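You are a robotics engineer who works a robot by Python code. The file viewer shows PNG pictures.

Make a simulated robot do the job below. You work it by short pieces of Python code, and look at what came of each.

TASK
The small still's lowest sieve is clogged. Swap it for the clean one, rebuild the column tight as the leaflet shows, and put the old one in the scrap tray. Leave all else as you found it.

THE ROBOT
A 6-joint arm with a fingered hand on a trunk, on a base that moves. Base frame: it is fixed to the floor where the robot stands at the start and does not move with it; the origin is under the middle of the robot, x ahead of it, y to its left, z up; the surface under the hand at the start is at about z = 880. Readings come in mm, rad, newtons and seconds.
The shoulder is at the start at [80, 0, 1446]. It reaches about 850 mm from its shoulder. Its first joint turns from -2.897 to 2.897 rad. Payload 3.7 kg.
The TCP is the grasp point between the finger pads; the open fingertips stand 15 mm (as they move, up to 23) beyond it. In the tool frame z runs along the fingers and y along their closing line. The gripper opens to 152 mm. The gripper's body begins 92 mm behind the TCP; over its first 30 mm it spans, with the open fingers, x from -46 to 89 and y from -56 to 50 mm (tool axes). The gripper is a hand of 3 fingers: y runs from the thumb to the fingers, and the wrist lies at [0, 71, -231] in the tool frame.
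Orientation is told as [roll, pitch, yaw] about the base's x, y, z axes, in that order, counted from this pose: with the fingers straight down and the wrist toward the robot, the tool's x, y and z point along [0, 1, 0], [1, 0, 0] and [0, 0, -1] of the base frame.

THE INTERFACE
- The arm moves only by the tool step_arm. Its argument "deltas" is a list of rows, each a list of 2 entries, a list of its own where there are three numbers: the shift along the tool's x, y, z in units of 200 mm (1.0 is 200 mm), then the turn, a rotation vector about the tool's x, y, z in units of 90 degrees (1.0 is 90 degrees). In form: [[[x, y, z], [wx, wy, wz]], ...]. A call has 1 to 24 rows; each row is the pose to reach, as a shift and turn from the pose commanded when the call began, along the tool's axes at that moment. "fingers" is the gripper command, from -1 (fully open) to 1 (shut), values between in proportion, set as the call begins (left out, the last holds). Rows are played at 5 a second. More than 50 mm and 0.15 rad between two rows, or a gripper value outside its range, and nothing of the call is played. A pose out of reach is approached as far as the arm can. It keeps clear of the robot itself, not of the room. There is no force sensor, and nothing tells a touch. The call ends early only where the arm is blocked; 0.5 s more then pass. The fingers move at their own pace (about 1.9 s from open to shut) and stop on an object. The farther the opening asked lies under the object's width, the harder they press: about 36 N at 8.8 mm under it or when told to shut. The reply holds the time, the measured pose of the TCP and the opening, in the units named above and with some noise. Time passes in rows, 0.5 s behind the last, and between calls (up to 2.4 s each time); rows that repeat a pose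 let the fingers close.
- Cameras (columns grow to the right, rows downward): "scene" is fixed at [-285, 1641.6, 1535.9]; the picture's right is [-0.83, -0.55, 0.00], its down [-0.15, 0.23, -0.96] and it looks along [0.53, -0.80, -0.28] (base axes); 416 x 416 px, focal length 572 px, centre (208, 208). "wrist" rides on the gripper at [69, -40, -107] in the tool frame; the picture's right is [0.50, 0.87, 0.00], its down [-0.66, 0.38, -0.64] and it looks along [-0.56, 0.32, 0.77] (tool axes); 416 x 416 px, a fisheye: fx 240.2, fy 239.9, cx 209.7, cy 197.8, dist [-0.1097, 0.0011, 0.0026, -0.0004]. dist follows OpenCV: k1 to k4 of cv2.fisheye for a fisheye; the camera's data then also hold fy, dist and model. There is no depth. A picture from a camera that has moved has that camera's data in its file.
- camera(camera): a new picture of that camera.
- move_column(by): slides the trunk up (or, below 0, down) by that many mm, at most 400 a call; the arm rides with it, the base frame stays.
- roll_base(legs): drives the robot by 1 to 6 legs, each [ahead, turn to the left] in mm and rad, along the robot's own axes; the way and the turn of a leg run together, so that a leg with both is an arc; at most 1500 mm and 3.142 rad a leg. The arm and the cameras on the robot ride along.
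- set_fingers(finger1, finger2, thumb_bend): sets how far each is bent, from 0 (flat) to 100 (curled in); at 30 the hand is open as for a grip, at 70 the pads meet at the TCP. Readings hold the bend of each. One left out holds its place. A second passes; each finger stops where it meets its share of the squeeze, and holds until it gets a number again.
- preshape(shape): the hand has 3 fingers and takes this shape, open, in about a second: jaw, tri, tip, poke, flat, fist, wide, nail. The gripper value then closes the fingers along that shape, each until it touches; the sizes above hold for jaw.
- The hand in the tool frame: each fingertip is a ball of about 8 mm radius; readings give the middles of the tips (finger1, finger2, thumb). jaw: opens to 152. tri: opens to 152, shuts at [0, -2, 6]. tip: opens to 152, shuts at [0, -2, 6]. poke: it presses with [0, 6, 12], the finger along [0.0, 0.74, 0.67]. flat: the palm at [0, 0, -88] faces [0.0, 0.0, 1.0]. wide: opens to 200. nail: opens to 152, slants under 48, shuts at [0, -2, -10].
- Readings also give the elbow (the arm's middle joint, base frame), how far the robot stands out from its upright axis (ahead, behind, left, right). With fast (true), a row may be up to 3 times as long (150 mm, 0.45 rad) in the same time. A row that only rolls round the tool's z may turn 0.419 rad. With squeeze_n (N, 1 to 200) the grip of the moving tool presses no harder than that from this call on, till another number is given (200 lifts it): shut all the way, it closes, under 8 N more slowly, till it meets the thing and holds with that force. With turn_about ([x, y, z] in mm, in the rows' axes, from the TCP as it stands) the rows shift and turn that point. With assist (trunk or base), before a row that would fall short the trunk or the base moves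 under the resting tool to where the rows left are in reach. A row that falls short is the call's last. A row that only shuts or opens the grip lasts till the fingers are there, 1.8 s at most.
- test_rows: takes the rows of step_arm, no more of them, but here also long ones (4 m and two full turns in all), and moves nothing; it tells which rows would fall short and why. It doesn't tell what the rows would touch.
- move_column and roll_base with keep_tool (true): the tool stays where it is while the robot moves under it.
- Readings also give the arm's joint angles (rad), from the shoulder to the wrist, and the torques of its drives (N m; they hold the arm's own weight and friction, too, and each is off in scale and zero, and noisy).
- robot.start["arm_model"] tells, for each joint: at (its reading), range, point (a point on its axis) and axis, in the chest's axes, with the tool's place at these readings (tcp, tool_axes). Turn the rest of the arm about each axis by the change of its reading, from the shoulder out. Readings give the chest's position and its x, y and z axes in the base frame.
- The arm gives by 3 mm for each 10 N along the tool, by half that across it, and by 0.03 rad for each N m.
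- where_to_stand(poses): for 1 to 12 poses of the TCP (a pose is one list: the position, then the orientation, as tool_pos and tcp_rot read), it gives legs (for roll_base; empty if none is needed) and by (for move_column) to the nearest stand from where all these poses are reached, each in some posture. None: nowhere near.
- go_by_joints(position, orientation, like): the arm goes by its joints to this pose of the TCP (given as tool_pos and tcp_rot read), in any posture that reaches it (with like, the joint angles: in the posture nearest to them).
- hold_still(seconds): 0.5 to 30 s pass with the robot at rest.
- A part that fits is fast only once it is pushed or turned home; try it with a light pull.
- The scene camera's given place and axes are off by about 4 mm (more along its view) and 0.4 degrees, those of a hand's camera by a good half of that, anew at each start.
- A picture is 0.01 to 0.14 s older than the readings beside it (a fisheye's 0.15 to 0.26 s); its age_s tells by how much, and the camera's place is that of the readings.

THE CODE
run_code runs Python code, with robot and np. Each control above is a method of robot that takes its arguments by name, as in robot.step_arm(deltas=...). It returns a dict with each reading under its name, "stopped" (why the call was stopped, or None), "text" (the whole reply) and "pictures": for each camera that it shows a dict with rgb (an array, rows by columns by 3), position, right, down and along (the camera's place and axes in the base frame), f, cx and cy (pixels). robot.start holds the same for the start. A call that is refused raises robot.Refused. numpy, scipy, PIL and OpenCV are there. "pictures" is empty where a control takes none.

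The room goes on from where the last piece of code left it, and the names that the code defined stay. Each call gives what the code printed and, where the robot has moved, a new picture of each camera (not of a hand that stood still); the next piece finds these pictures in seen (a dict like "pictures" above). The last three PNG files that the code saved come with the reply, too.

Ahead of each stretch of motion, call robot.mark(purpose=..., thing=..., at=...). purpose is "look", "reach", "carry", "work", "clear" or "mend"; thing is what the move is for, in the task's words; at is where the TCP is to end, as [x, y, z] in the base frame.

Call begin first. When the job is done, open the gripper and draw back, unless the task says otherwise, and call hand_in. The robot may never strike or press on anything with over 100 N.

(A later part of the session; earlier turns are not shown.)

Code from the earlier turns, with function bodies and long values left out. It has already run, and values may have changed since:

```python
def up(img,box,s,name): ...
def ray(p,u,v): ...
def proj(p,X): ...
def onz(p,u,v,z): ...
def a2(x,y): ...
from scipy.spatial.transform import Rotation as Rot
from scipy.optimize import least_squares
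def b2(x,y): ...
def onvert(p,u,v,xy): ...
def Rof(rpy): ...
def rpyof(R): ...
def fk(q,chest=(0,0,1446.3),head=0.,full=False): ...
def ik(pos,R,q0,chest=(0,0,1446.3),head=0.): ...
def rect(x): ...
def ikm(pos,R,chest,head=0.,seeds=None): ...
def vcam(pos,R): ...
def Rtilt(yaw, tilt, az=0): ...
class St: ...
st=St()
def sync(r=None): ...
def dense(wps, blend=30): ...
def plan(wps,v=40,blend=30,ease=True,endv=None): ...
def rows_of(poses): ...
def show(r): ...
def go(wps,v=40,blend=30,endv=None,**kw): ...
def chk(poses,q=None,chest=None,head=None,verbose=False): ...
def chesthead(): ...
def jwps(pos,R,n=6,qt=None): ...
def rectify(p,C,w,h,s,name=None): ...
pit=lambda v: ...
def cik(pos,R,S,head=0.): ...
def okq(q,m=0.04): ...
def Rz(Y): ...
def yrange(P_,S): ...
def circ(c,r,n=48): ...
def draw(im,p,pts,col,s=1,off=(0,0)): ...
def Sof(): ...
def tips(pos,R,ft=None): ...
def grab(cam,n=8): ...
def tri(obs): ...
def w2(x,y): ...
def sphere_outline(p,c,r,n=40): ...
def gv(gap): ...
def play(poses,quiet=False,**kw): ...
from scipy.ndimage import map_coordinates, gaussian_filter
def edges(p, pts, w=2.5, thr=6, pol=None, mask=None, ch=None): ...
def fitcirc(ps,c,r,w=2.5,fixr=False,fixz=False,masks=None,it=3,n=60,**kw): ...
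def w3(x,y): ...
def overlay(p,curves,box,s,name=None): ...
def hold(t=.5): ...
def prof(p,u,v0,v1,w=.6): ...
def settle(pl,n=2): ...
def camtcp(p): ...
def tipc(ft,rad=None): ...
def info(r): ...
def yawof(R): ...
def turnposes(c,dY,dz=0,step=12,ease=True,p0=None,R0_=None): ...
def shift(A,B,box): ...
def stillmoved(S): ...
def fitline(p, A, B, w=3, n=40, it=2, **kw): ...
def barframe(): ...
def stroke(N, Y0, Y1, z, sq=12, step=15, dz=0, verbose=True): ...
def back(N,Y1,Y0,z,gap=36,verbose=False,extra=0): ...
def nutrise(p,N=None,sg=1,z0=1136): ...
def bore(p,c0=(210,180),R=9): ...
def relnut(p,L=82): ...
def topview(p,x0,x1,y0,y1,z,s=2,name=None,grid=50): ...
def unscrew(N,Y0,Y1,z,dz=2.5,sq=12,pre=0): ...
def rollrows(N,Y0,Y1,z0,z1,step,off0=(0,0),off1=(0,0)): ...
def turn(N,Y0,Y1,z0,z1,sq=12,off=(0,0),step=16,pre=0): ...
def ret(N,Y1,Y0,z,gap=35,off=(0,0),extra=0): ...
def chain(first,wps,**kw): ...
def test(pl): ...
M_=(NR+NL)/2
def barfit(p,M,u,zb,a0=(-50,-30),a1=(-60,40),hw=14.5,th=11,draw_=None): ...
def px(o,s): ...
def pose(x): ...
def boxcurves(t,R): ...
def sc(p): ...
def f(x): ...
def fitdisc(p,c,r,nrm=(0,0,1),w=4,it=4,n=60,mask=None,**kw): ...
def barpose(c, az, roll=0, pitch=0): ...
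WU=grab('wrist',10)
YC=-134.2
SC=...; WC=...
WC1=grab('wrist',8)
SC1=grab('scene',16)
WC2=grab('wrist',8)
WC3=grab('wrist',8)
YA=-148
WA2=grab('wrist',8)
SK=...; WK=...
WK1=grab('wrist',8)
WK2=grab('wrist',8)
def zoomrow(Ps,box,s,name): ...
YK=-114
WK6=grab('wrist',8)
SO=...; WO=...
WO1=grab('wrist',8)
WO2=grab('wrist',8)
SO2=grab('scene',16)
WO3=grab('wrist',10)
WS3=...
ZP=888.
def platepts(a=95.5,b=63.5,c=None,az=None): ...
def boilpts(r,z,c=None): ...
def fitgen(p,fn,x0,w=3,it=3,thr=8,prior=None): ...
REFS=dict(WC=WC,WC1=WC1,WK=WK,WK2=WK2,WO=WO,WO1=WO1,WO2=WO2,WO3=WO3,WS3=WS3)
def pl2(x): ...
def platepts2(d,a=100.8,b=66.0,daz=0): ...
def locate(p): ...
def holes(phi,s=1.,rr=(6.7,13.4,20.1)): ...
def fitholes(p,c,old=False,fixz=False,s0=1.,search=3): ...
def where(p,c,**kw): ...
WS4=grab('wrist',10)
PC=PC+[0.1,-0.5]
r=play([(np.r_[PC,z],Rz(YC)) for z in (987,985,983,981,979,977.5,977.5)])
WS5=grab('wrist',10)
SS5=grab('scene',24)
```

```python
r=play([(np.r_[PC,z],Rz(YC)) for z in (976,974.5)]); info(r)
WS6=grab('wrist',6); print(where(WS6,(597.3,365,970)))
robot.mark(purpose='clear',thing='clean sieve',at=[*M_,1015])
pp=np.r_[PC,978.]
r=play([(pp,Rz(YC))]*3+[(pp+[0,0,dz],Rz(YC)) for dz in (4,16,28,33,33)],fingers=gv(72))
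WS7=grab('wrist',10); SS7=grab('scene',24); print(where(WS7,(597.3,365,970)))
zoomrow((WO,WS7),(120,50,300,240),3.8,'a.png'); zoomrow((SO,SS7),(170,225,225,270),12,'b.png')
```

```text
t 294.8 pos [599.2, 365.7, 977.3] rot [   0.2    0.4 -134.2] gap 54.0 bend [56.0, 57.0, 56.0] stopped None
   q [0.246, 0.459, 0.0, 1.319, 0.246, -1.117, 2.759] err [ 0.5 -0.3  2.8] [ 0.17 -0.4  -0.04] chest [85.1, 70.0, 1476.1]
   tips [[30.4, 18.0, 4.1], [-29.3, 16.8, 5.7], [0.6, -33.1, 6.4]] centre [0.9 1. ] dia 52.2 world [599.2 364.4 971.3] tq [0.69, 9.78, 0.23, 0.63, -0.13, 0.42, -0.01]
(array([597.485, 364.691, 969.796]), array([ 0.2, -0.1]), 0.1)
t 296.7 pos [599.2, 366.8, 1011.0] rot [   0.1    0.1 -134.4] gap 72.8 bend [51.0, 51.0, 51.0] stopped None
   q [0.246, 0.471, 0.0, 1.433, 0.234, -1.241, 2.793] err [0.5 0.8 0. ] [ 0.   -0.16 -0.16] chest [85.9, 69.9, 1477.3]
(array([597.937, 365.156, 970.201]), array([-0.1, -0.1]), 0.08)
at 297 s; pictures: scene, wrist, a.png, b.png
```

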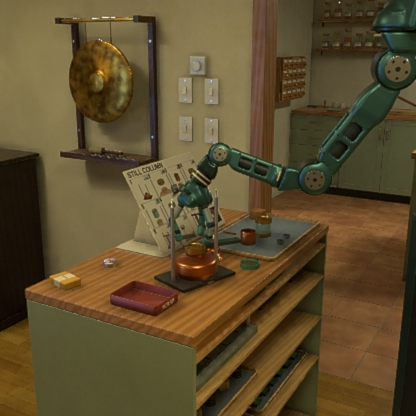

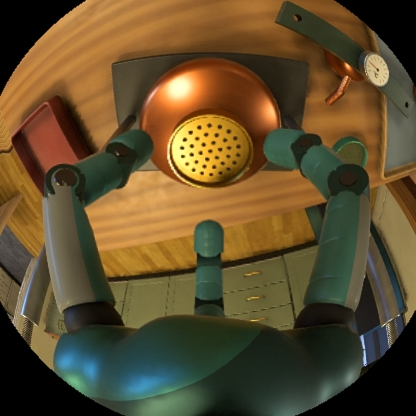

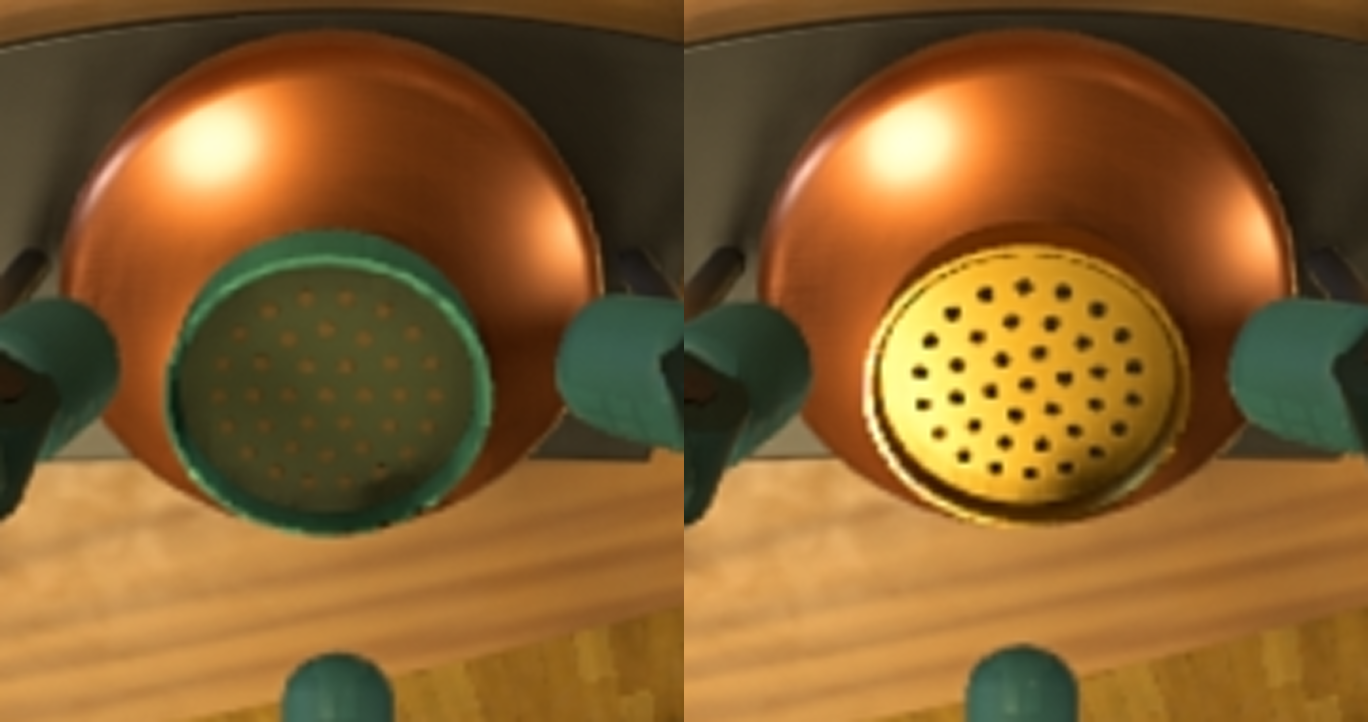

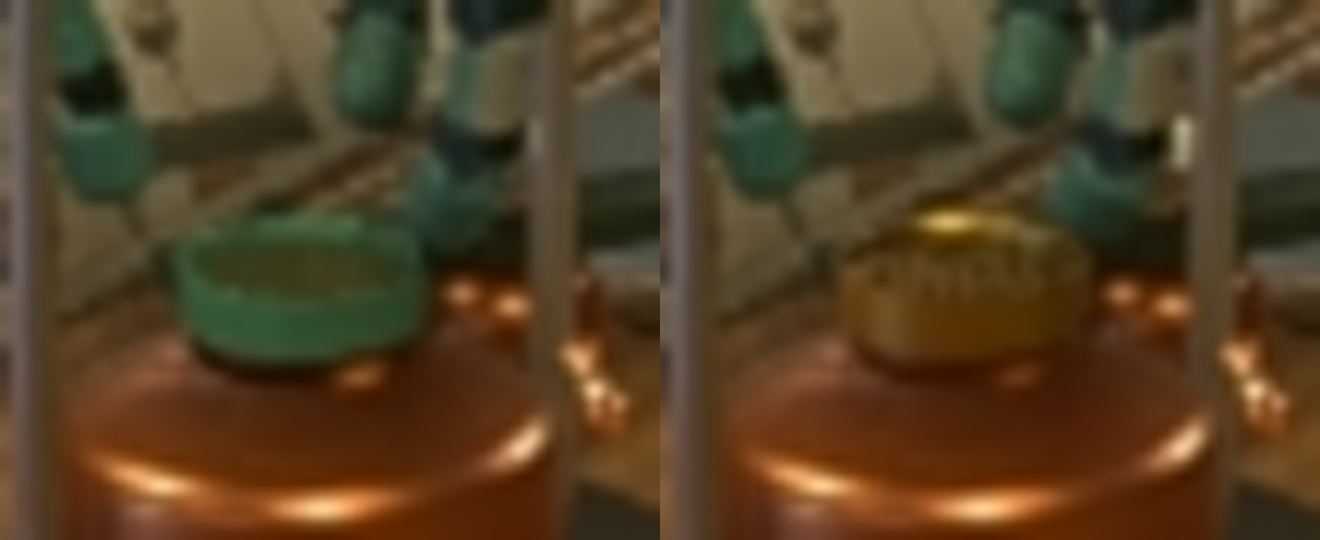

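```python
print(fitdisc(WK6,(614.5,28,932),22.3,w=3,thr=10)[:3])
K2=np.array([614.3,28.0])
pl=plan([((*PC,1172),Rz(YC)),((612,220,1172),Rz(-134)),((614,45,1020),Rz(-118)),((*K2,970),Rz(YK)),((*K2,921),Rz(YK))],v=45,blend=40,endv=(6,8))
if test(pl):
    robot.mark(purpose='reach',thing='copper section',at=[*K2,921])
    r=play(pl,fingers=gv(68)); WK7=grab('wrist',6)
    r=play([(st.pos,st.R)]*4,fingers=1,squeeze_n=24); info(r); WK8=grab('wrist',8)
    zoomrow((WK2,WK7,WK8),(140,90,280,250),3.2,'a.png')
```

```text
(array([614.411,  28.956, 934.934,  -0.008,  -0.007]), np.float64(0.10349094175958912), 57)
worst 0.0 margin 0.12 dq 0.17 end q [ 1.04  0.54  0.    0.96  0.7  -1.47  1.58]
17 rows ok
t 300.7 pos [614.6, 28.3, 918.0] rot [   0.    -0.1 -114.1] gap 67.5 bend [52.0, 52.0, 52.0] stopped None
   q [1.038, 0.548, 0.0, 0.941, 0.7, -1.461, 1.578] err [ 0.3  0.3 -3. ] [-0.05  0.02 -0.08] chest [85.9, 69.8, 1477.3]
t 303.1 pos [615.2, 28.4, 918.3] rot [   0.    -0.1 -114.1] gap 49.3 bend [58.0, 58.0, 57.0] stopped None
   q [1.038, 0.548, 0.0, 0.946, 0.7, -1.464, 1.58] err [ 0.9  0.4 -2.7] [-0.05  0.02 -0.08] chest [86.3, 69.8, 1477.3]
   tips [[27.8, 15.5, 6.7], [-27.8, 16.3, 6.1], [0.0, -30.9, 5.5]] centre [-0.2  0.8] dia 47.3 world [614.7  27.8 912.3] tq [0.66, 13.4, -0.1, 1.37, 0.69, 0.05, -0.09]
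at 303 s; pictures: scene, wrist, a.png
```

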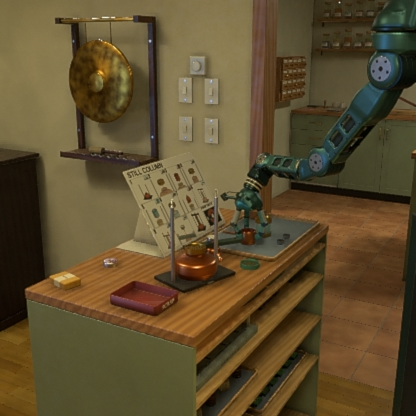

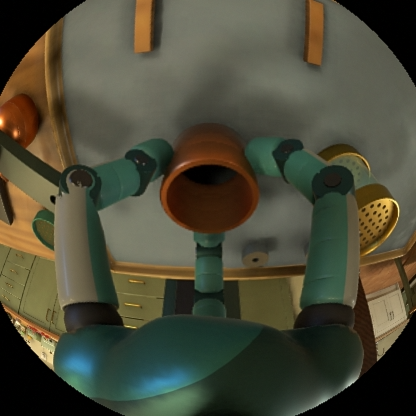

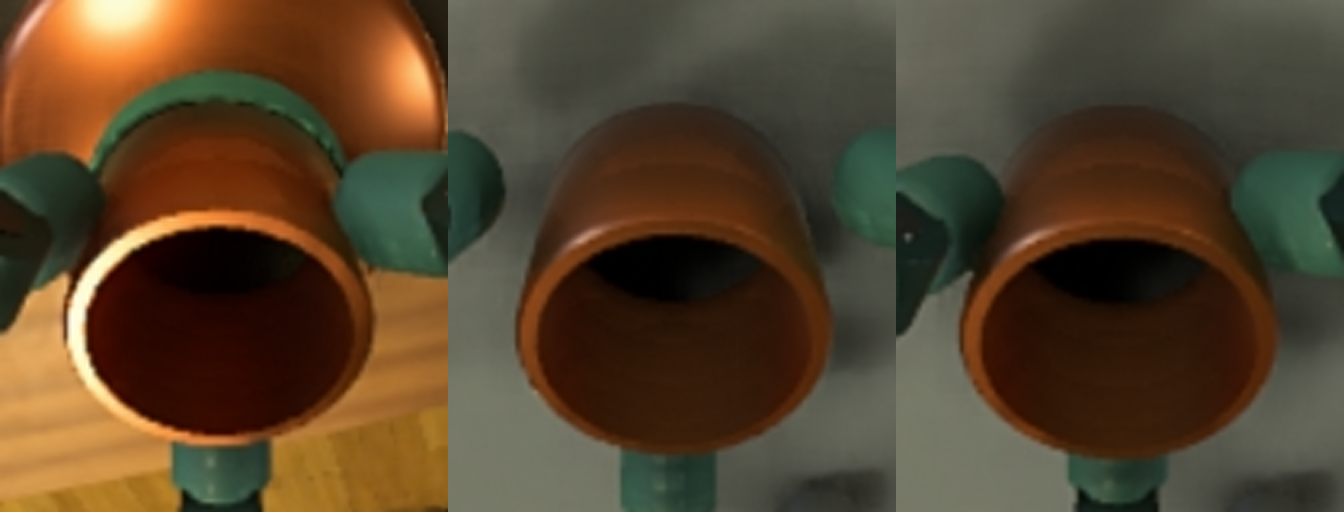

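```python
PC=M_+[-0.5,0.2]
pl=chain([(st.pos+[0,0,4],st.R),(st.pos+[0,0,14],st.R)],[((614,35,1000),Rz(-117)),((612,220,1186),Rz(-134)),((*PC,1186),Rz(YC)),((*PC,1017),Rz(YC))],v=45,blend=40,endv=(6,8))
if test(pl):
    robot.mark(purpose='carry',thing='copper section',at=[*M_,1005])
    r=play(settle(pl,2)); info(r); WK9=grab('wrist',10); SK9=grab('scene',24)
def tube(p,c,ri=22.3,ro=25.4,show_=None):
    # top rim: inner edge and outer edge, axis kept upright
    d=locate(p)[0]; x=np.array(c,float)
    def fn(x): return [circ(x[:3],ri,60),circ(x[:3],ro,60)]
    for k in range(3):
        E=[edges(p,cv,2.6 if k==0 else 1.6,thr=8,pol=pl_) for cv,pl_ in zip(fn(x),POL)]
        s=least_squares(lambda y:np.concatenate([((proj(p,cv[e[0]])-e[1])*e[2]).sum(1)*w for cv,e,w in zip(fn(y),E,(1,.0))]),x,loss='cauchy',f_scale=.25); x=s.x
    if show_: overlay(p,fn(x),(140,90,280,250),6,show_)
    return x-d[:3],round(float(np.median(np.abs(s.fun[:len(E[0][0])]))),2),len(E[0][0])
for POL in ((1,-1),(-1,1)):
    print(POL,tube(WK,(599,366,1020)),tube(WK1,(599.3,365,1020)),tube(WK2,(599.8,364.8,1021)),tube(WK9,(599.5,365,camtcp(WK9)[0][2]+16)))
zoomrow((WK2,WK9),(120,50,300,250),3.8,'a.png')
```

```text
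worst 0.0 margin 0.11 dq 0.17 end q [ 0.24  0.48  0.    1.44  0.23 -1.26  2.8 ]
19 rows ok
t 307.8 pos [599.2, 364.6, 1018.0] rot [   0.2    0.1 -134.3] gap 49.0 bend [58.0, 58.0, 57.0] stopped None
   q [0.248, 0.48, 0.0, 1.449, 0.234, -1.267, 2.796] err [ 0.6 -0.8  1. ] [-0.08 -0.16 -0.1 ] chest [86.3, 70.1, 1477.3]
   tips [[27.8, 15.5, 6.7], [-26.9, 16.0, 6.4], [0.0, -30.9, 5.5]] centre [0.3 0.4] dia 46.7 world [ 599.1  364.1 1012. ] tq [1.04, 13.38, 0.08, 2.06, 0.15, 0.74, 0.01]
(1, -1) (array([ 599.872,  363.901, 1020.333]), nan, 0) (array([ 608.221,  362.072, 1029.267]), 0.15, 42) (array([ 608.018,  361.702, 1028.72 ]), 0.16, 46) (array([ 602.186,  364.909, 1036.841]), 0.18, 23)
(-1, 1) (array([ 599.245,  364.003, 1019.44 ]), 0.1, 56) (array([ 601.673,  363.834, 1024.594]), 0.28, 18) (array([ 599.402,  363.863, 1017.957]), 0.1, 60) (array([ 600.944,  363.119, 1035.958]), 0.38, 25)
at 308 s; pictures: scene, wrist, a.png
```

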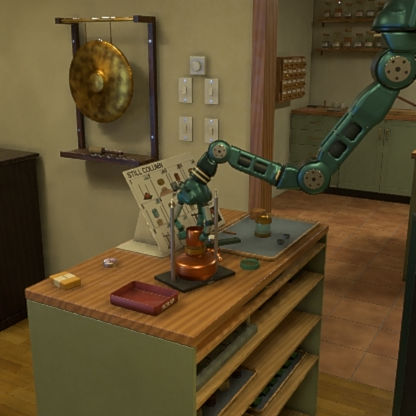

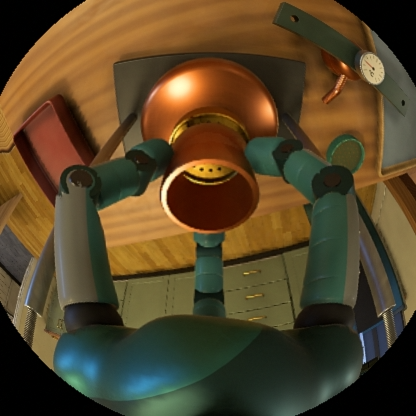

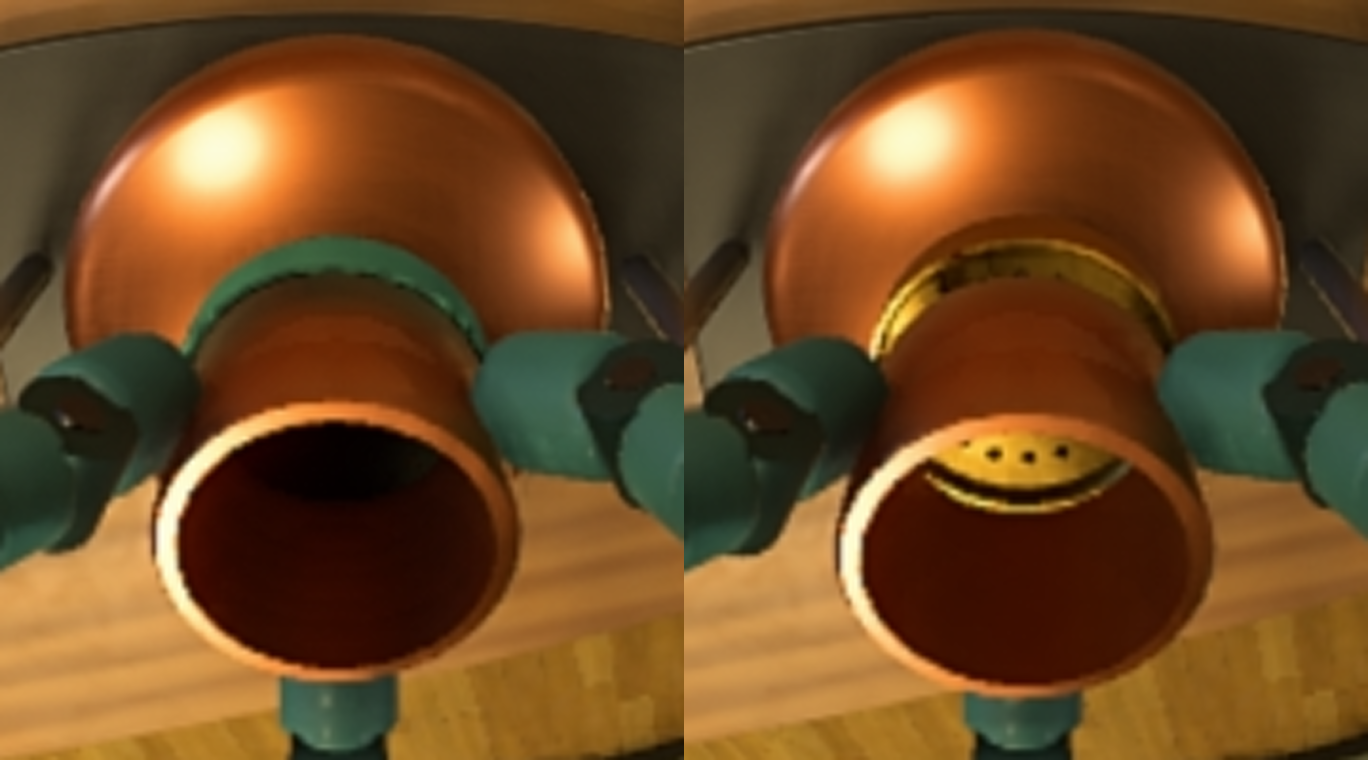

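```python
POL=(-1,1)
print(tube(WK2,(599.0,365.8,1018.3)))
for dz in (11,12.5,14): print(tube(WK9,(599.0,365.3,camtcp(WK9)[0][2]+dz),show_='a.png'))
print(camtcp(WK9)[0],locate(WK9))
```

```text
(array([ 599.395,  363.861, 1017.948]), 0.1, 60)
(array([ 599.532,  364.353, 1032.406]), 0.09, 55)
(array([ 599.531,  364.361, 1032.383]), 0.1, 55)
(array([ 599.547,  364.346, 1032.415]), 0.09, 55)
[ 599.708  365.346 1019.415] (array([-0.257,  1.496,  0.984, -0.037]), 0.1, 101)
at 308 s; pictures: a.png
```

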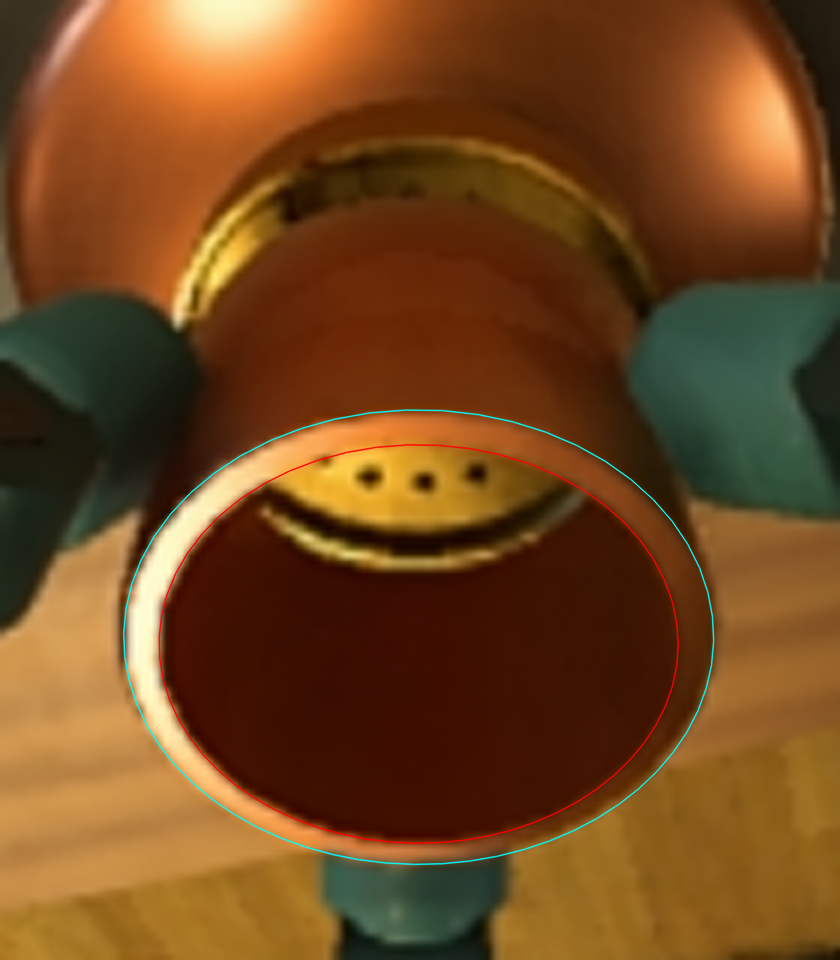

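```python
r=play([(np.r_[PC,z],Rz(YC)) for z in (1014,1011,1008.5,1006,1004,1002,1000,999.5)]); info(r)
WK10=grab('wrist',10); SK10=grab('scene',24); print(tube(WK10,(599.0,365.3,camtcp(WK10)[0][2]+13.5)))
zoomrow((WK2,WK10),(120,50,300,250),3.8,'a.png'); zoomrow((SK,SK10),(170,215,225,270),12,'b.png')
```

```text
t 309.9 pos [599.3, 365.9, 1004.1] rot [   0.3    0.2 -134.3] gap 49.0 bend [58.0, 58.0, 57.0] stopped None
   q [0.244, 0.471, 0.0, 1.401, 0.236, -1.21, 2.784] err [0.7 0.5 4.6] [-0.08 -0.41 -0.1 ] chest [85.3, 69.3, 1477.8]
   tips [[27.8, 15.5, 6.7], [-26.9, 16.0, 6.4], [0.0, -30.9, 5.5]] centre [0.3 0.4] dia 46.7 world [599.3 365.4 998.1] tq [0.27, 10.11, 0.41, 0.43, 0.27, 0.46, 0.14]
(array([ 600.54 ,  362.725, 1020.839]), 0.36, 29)
at 310 s; pictures: scene, wrist, a.png, b.png
```

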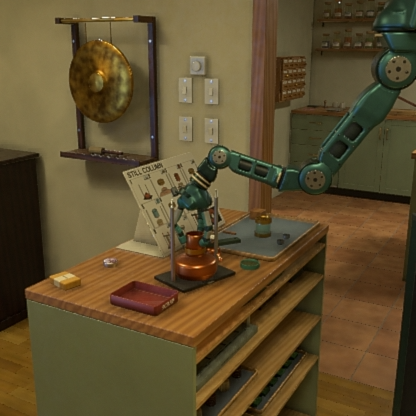

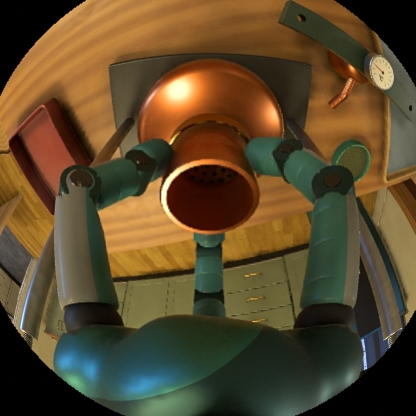

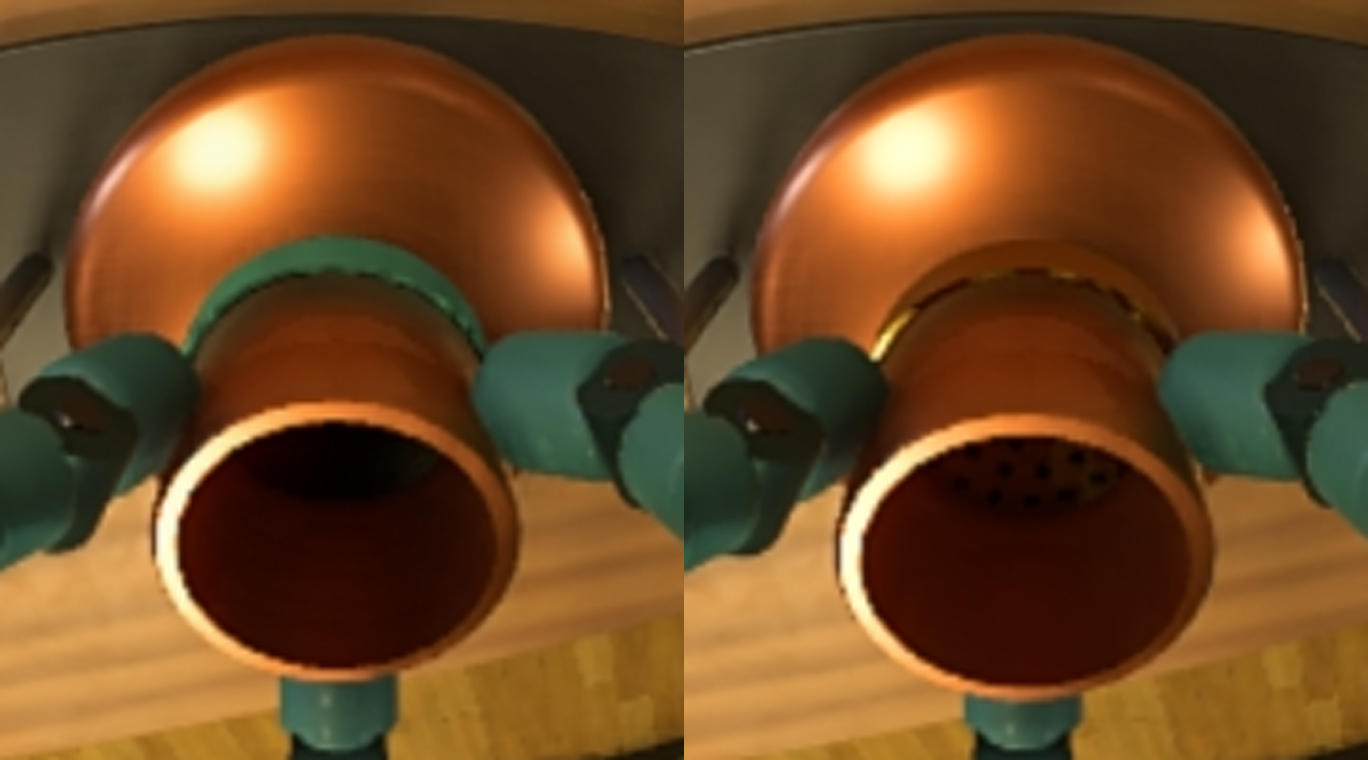

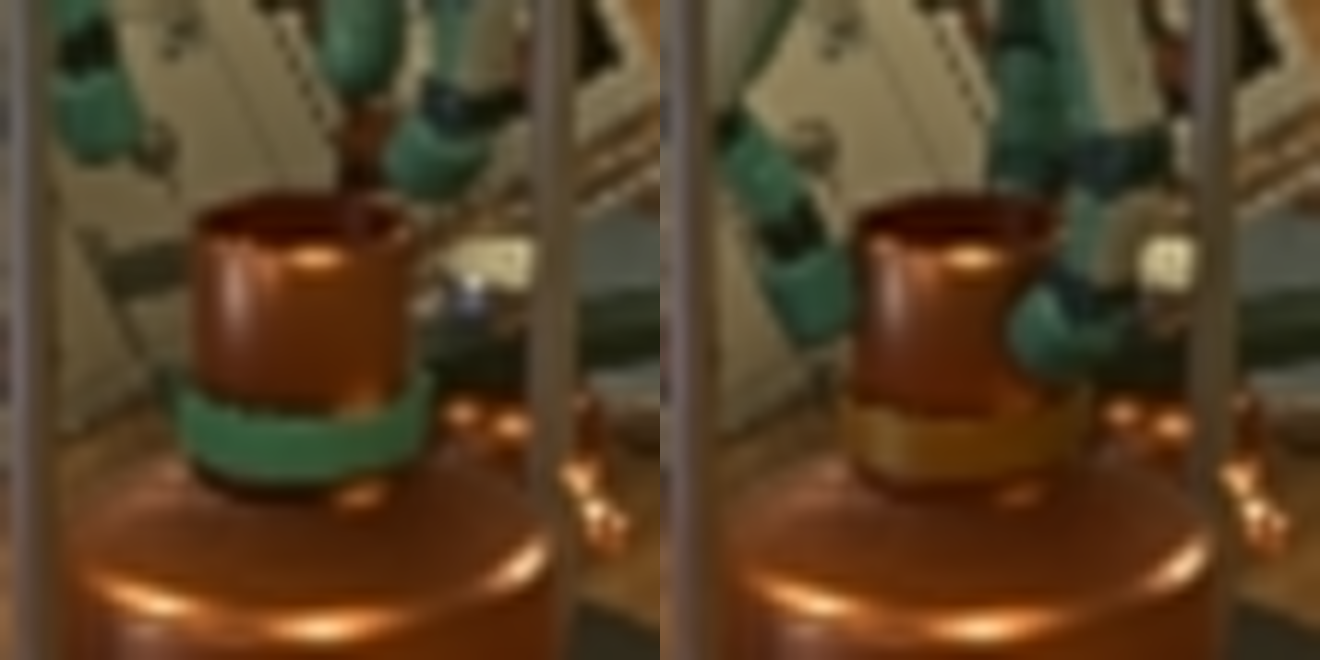

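```python
robot.mark(purpose='clear',thing='copper section',at=[*M_,1050])
pp=np.r_[PC,1004.]
r=play([(pp,Rz(YC))]*3+[(pp+[0,0,dz],Rz(YC)) for dz in (4,18,34,44,46)],fingers=gv(68))
WK11=grab('wrist',10); print(tube(WK11,(599,366,1020)),tube(WK,(599,366,1020)))
xa,e=fitholes(WA2,(612,-74,940)); print(xa,e)
A2=np.array([613.2,-74.8])
pl=plan([((*PC,1172),Rz(YC)),((612,220,1172),Rz(-138)),((613,-55,1040),Rz(-147)),((*A2,985),Rz(YA)),((*A2,902),Rz(YA))],v=45,blend=40,endv=(6,8))
if test(pl) and abs(tube(WK11,(599,366,1020))[0][2]-1019)<1.8:
    robot.mark(purpose='reach',thing='middle sieve with glass and top sieve',at=[*A2,902])
    r=play(pl,fingers=gv(76)); WA3=grab('wrist',6); print(fitholes(WA3,(612,-74,940)))
```

```text
t 312.5 pos [599.2, 365.8, 1049.4] rot [   0.1    0.1 -134.3] gap 67.9 bend [52.0, 52.0, 52.0] stopped None
   q [0.246, 0.504, 0.0, 1.525, 0.227, -1.367, 2.82] err [ 0.6  0.4 -0.6] [-0.04 -0.12 -0.1 ] chest [85.5, 71.3, 1478.0]
(array([ 602.612,  362.879, 1027.398]), 0.32, 39) (array([ 599.245,  364.003, 1019.44 ]), 0.1, 56)
[610.209 -72.523 942.914   0.016  -0.005   0.004   1.   ] 0.07
worst 0.0 margin 0.12 dq 0.17 end q [ 1.22  0.59  0.    0.81  0.68 -1.13  1.84]
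19 rows ok
at 313 s; pictures: scene, wrist
```

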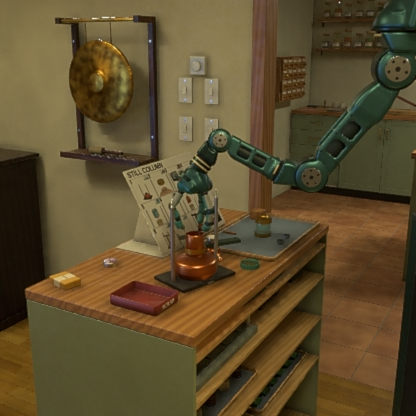

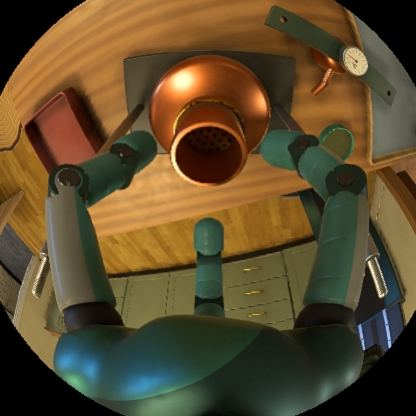

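```python
def tubem(p,c):
    best=None
    for dz in (-4,-2,0,2,4):
        for dy in (-1,1):
            o=tube(p,np.array(c)+[0,dy,dz]); sco=o[2]/(o[1]+.05) if o[2] else 0
            if best is None or sco>best[0]: best=(sco,o)
    return best[1]
print(tubem(WK11,(599,366,1020)),tubem(WK10,(599,365,1019)),tubem(WK,(599,366,1020)),tubem(WK1,(599,365,1019)))
zoomrow((WK,WK11),(140,70,280,210),5,'a.png')
```

```text
(array([ 599.384,  365.029, 1019.611]), 0.1, 57) (array([ 599.388,  364.832, 1017.979]), 0.1, 60) (array([ 599.248,  364.004, 1019.456]), 0.1, 56) (array([ 599.435,  364.427, 1018.013]), 0.15, 60)
at 313 s; pictures: a.png
```

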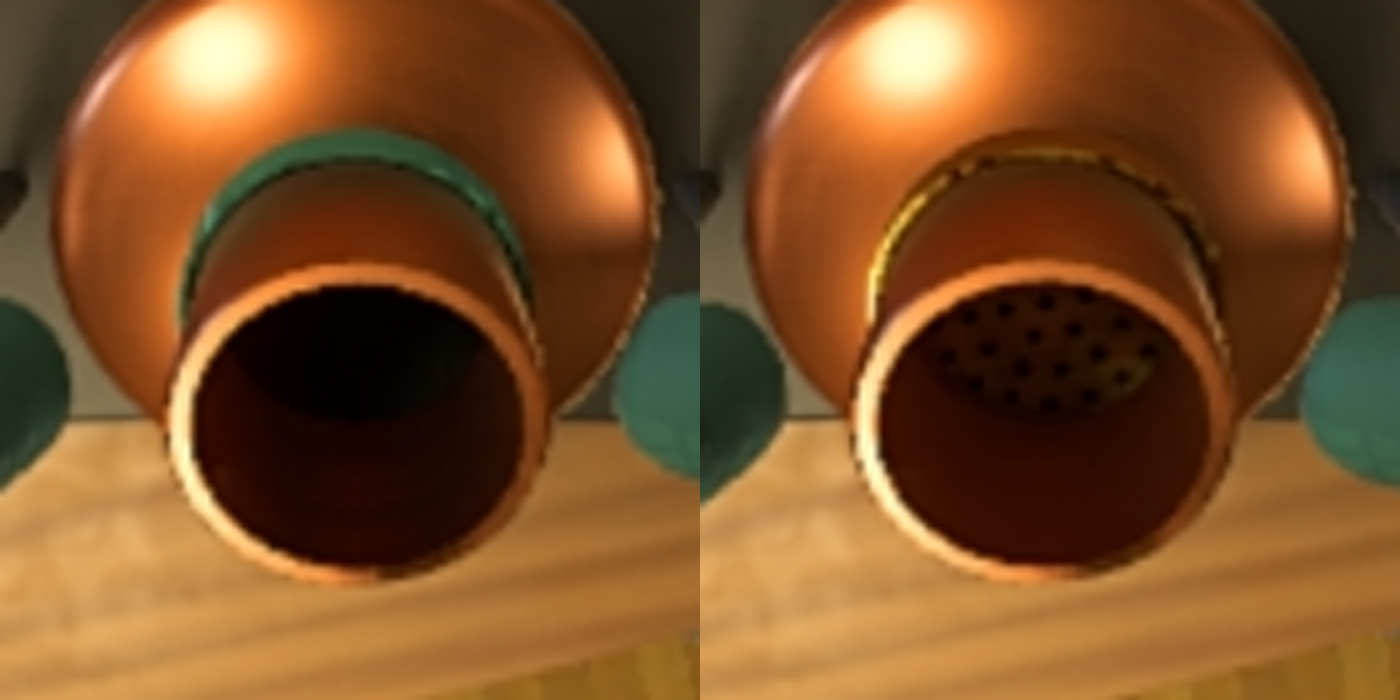

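```python
A2=np.array([612.4,-74.3])
pl=plan([((*PC,1172),Rz(YC)),((612,220,1172),Rz(-138)),((613,-55,1040),Rz(-147)),((*A2,985),Rz(YA)),((*A2,902.5),Rz(YA))],v=45,blend=40,endv=(6,8))
robot.mark(purpose='reach',thing='middle sieve with glass and top sieve',at=[*A2,902])
r=play(pl,fingers=gv(76)); WA3=grab('wrist',6); print(fitholes(WA3,(610,-73,942)))
r=play([(st.pos,st.R)]*4,fingers=1,squeeze_n=18); info(r); WA4=grab('wrist',8); print(fitholes(WA4,(610,-73,942)))
zoomrow((WC3,WA4),(120,110,300,300),3.8,'a.png')
```

```text
t 316.8 pos [612.3, -74.3, 900.2] rot [  -0.3    0.  -147.9] gap 75.5 bend [50.0, 50.0, 50.0] stopped None
   q [1.22, 0.578, 0.0, 0.826, 0.681, -1.138, 1.845] err [-0.1  0.  -2.3] [0.29 0.18 0.12] chest [85.6, 71.2, 1478.0]
(array([610.883, -73.022, 940.849,   0.015,   0.001,  -0.006,   1.   ]), 0.11)
t 318.6 pos [612.3, -74.3, 899.7] rot [  -0.2    0.  -147.9] gap 55.2 bend [56.0, 57.0, 55.0] stopped None
   q [1.22, 0.576, 0.0, 0.826, 0.681, -1.136, 1.845] err [-0.1  0.  -2.8] [0.19 0.12 0.12] chest [85.7, 71.1, 1478.0]
   tips [[31.1, 18.6, 6.6], [-29.0, 16.9, 5.4], [0.6, -35.6, 4.8]] centre [ 1.6 -0.5] dia 54.3 world [613.5 -75.4 893.7] tq [0.98, 13.42, 0.81, 2.14, 0.49, 0.03, 0.07]
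(array([609.799, -73.22 , 940.921,   0.027,   0.002,  -0.005,   1.   ]), 0.12)
at 319 s; pictures: scene, wrist, a.png
```

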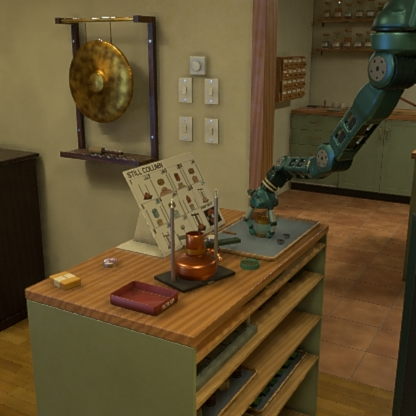

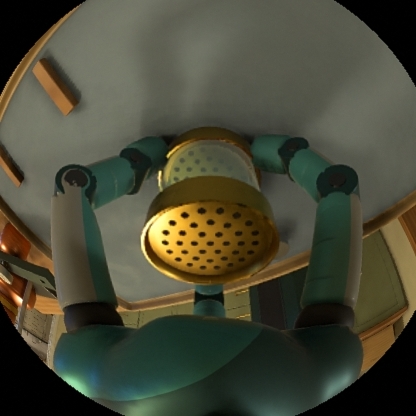

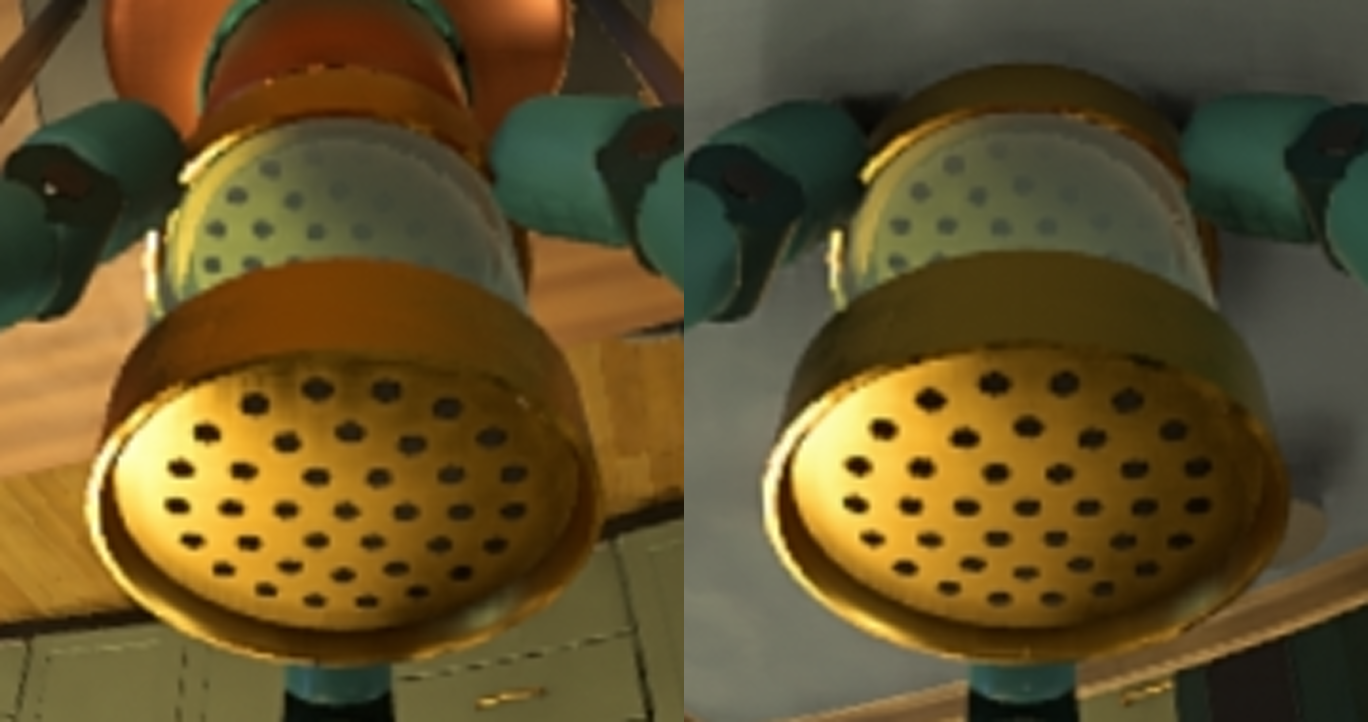

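```python
PC=M_+[-0.3,0.8]
pl=chain([(st.pos+[0,0,3],st.R),(st.pos+[0,0,11],st.R)],[((612,-68,985),Rz(-147)),((612,220,1172),Rz(-138)),((*PC,1172),Rz(YC)),((*PC,1041.5),Rz(YC))],v=38,blend=45,endv=(6,8))
if test(pl):
    robot.mark(purpose='carry',thing='middle sieve with glass and top sieve',at=[*M_,1028])
    r=play(settle(pl,2)); info(r); WA5=grab('wrist',10); SA5=grab('scene',24)
    print('now',where(WA5,(597,365.5,camtcp(WA5)[0][2]+41)),'ref',where(WC2,(596.5,365,1068.5)),where(WC1,(596.5,365,1068.5)),where(WC3,(596.5,365,1086.5)))
    zoomrow((WC2,WA5),(120,50,300,300),3.8,'a.png'); zoomrow((SC1,SA5),(170,195,225,260),11,'b.png')
```

```text
worst 0.0 margin 0.12 dq 0.15 end q [ 0.25  0.5   0.    1.5   0.23 -1.34  2.81]
23 rows ok
t 324.6 pos [598.4, 367.8, 1040.3] rot [   0.     0.1 -134. ] gap 54.9 bend [56.0, 57.0, 55.0] stopped None
   q [0.244, 0.497, 0.0, 1.504, 0.232, -1.34, 2.813] err [-0.4  1.8 -1.2] [ 0.08 -0.08  0.19] chest [85.8, 71.6, 1478.0]
   tips [[31.1, 18.6, 6.6], [-29.0, 16.9, 5.4], [0.6, -35.6, 4.8]] centre [ 1.6 -0.5] dia 54.3 world [ 599.9  367.1 1034.3] tq [1.27, 13.71, -0.38, 2.28, 0.14, 0.81, 0.03]
now (array([ 597.27 ,  365.988, 1080.872]), array([0.2, 0.1]), 0.09) ref (array([ 596.568,  364.301, 1068.439]), array([ 0.1, -0.2]), 0.13) (array([ 596.891,  364.037, 1068.476]), array([ 0.2, -0.2]), 0.13) (array([ 596.557,  362.927, 1084.995]), array([ 0.1, -0.3]), 0.09)
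at 325 s; pictures: scene, wrist, a.png, b.png
```

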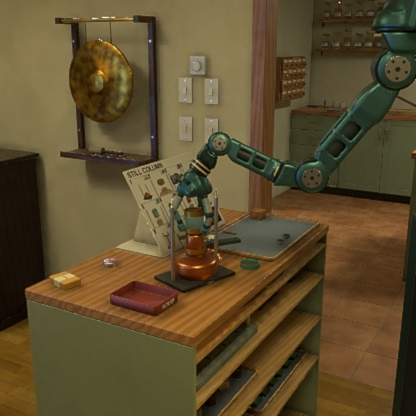

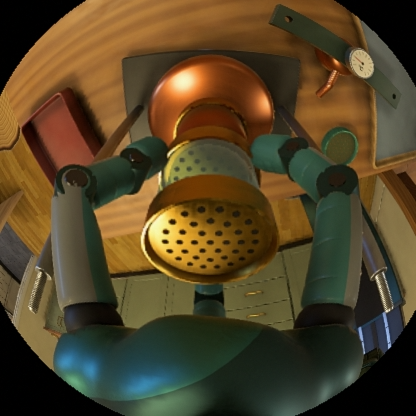

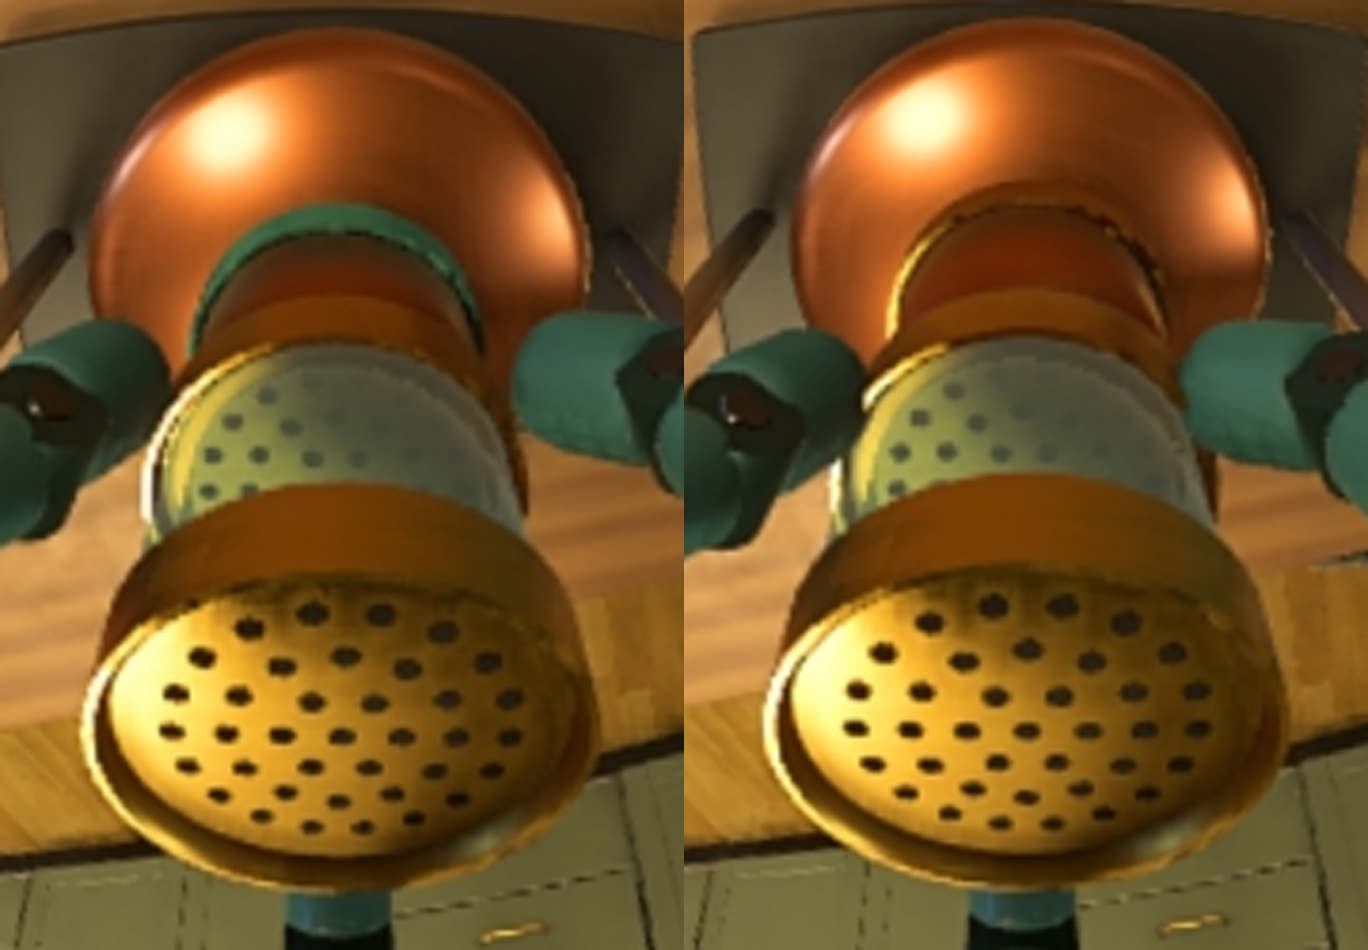

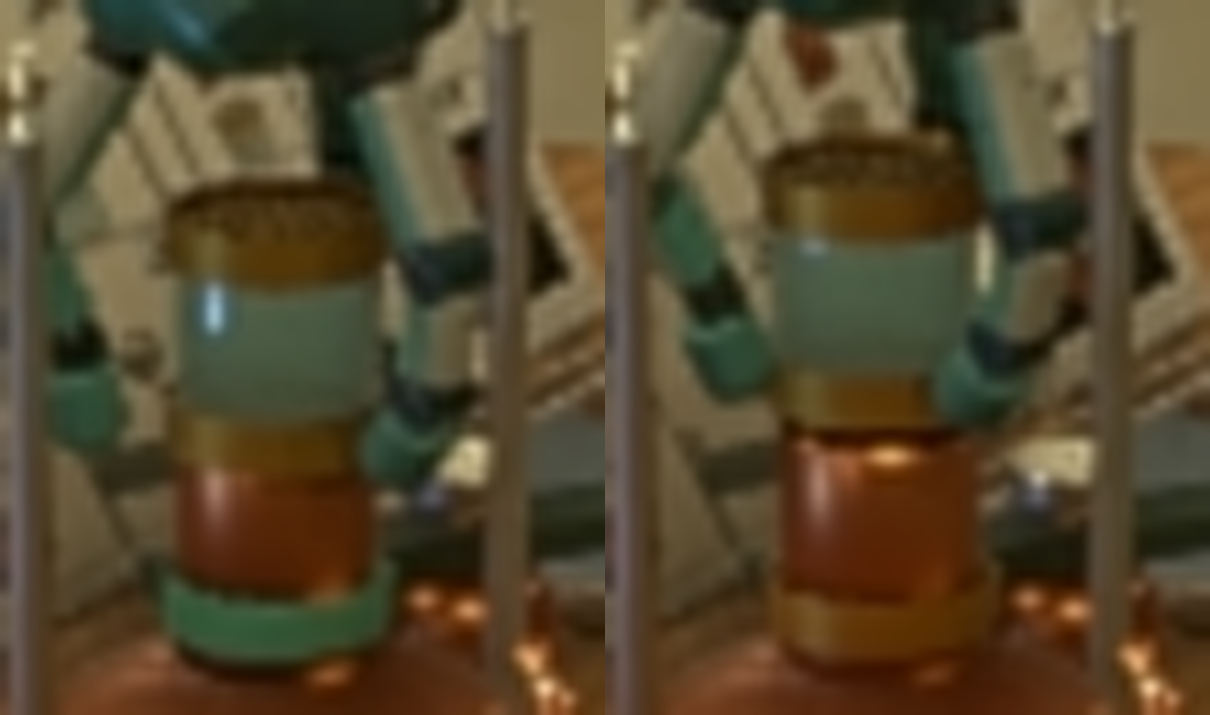

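```python
PC=PC+[-0.35,-0.4]
r=play([(np.r_[PC,z],Rz(YC)) for z in (1039.5,1037.5,1035.5,1033.5,1031.5,1029.5,1027.5,1026,1025.5)]); info(r)
WA6=grab('wrist',10); SA6=grab('scene',24); print(where(WA6,(597,365.5,camtcp(WA6)[0][2]+41)))
zoomrow((SC1,SA6),(170,195,225,260),11,'b.png')
```

```text
t 326.9 pos [598.2, 366.6, 1027.5] rot [   0.     0.2 -134. ] gap 55.1 bend [56.0, 57.0, 55.0] stopped None
   q [0.248, 0.485, 0.0, 1.47, 0.236, -1.293, 2.8] err [-0.2  1.   2. ] [ 0.16 -0.16  0.19] chest [84.9, 69.5, 1478.4]
   tips [[31.1, 18.6, 6.6], [-29.0, 16.9, 5.4], [0.6, -35.6, 4.8]] centre [ 1.6 -0.5] dia 54.3 world [ 599.7  365.9 1021.5] tq [0.84, 11.45, 0.31, 0.88, 0.01, 0.57, -0.01]
(array([ 597.53 ,  365.098, 1068.322]), array([ 0. , -0.1]), 0.12)
at 327 s; pictures: scene, wrist, b.png
```

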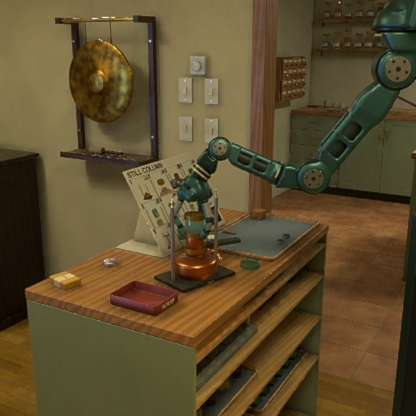

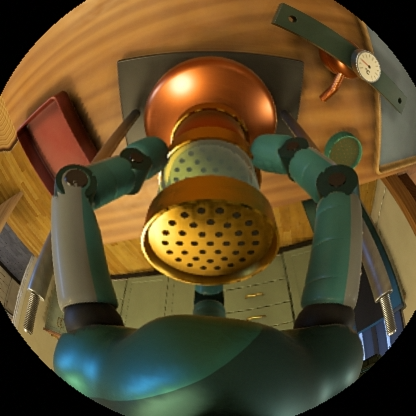

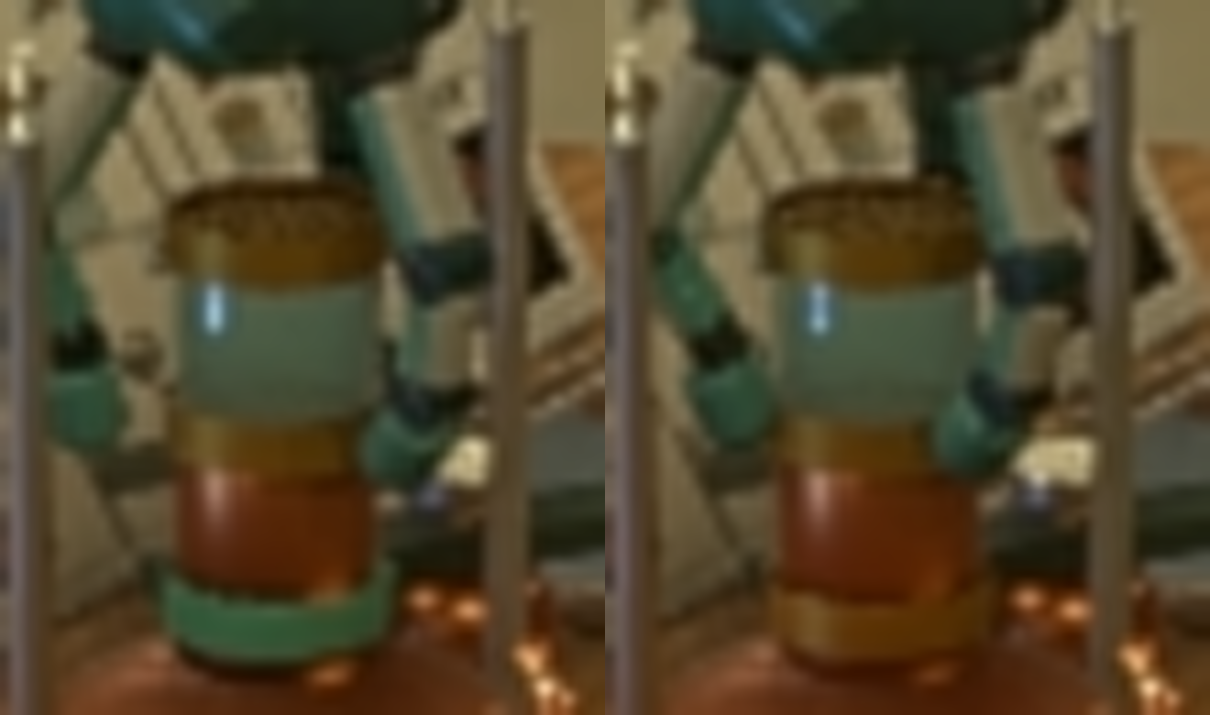

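```python
robot.mark(purpose='clear',thing='middle sieve with glass and top sieve',at=[*M_,1108])
pp=np.r_[PC,1028.5]
r=play([(pp,Rz(YC))]*3+[(pp+[0,0,dz],Rz(YC)) for dz in (4,18,42,64,77,80,80)],fingers=gv(76))
WC4=grab('wrist',12); SC4=grab('scene',24); print(where(WC4,(597.5,366,1068.5)),where(WC,(597.5,366,1068.5))); stillmoved(SC4)
topview(WC4,540,760,80,320,932,4,'a.png',grid=20)
x,e,k,cv=fitdisc(WU,(646,199,951),17.1,w=5,thr=20); print('dial',x,e,k)
for W in (WC4,WK11,WS7): print(fitcirc([W],(646,200,951),17.1,fixz=True,w=4,thr=20))
zoomrow((SC,SC4),(170,195,245,260),8,'b.png')
```

```text
t 329.1 pos [598.0, 365.8, 1106.8] rot [   0.     0.1 -134.1] gap 76.2 bend [50.0, 50.0, 50.0] stopped None
   q [0.246, 0.576, 0.0, 1.635, 0.225, -1.543, 2.861] err [-0.5  0.2 -1.7] [ 0.08 -0.08  0.07] chest [86.6, 70.5, 1476.6]
(array([ 597.562,  365.061, 1068.941]), array([-0. , -0.3]), 0.11) (array([ 596.467,  364.032, 1068.984]), array([-0.2, -0. ]), 0.11)
still shift px: baseL [ 0.03 -0.04] baseR [-0.32 -0.1 ] baseF [-0.05 -0.01]
dial [648.754 199.025 953.892  -0.011  -0.019] 0.10605341292017648 60
(array([645.812, 201.189, 951.   ,  16.229]), 0.12, 51)
(array([646.572, 201.917, 951.   ,  16.019]), 0.1, 56)
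(array([644.915, 200.941, 951.   ,  16.203]), 0.1, 58)
at 329 s; pictures: scene, wrist, a.png, b.png
```

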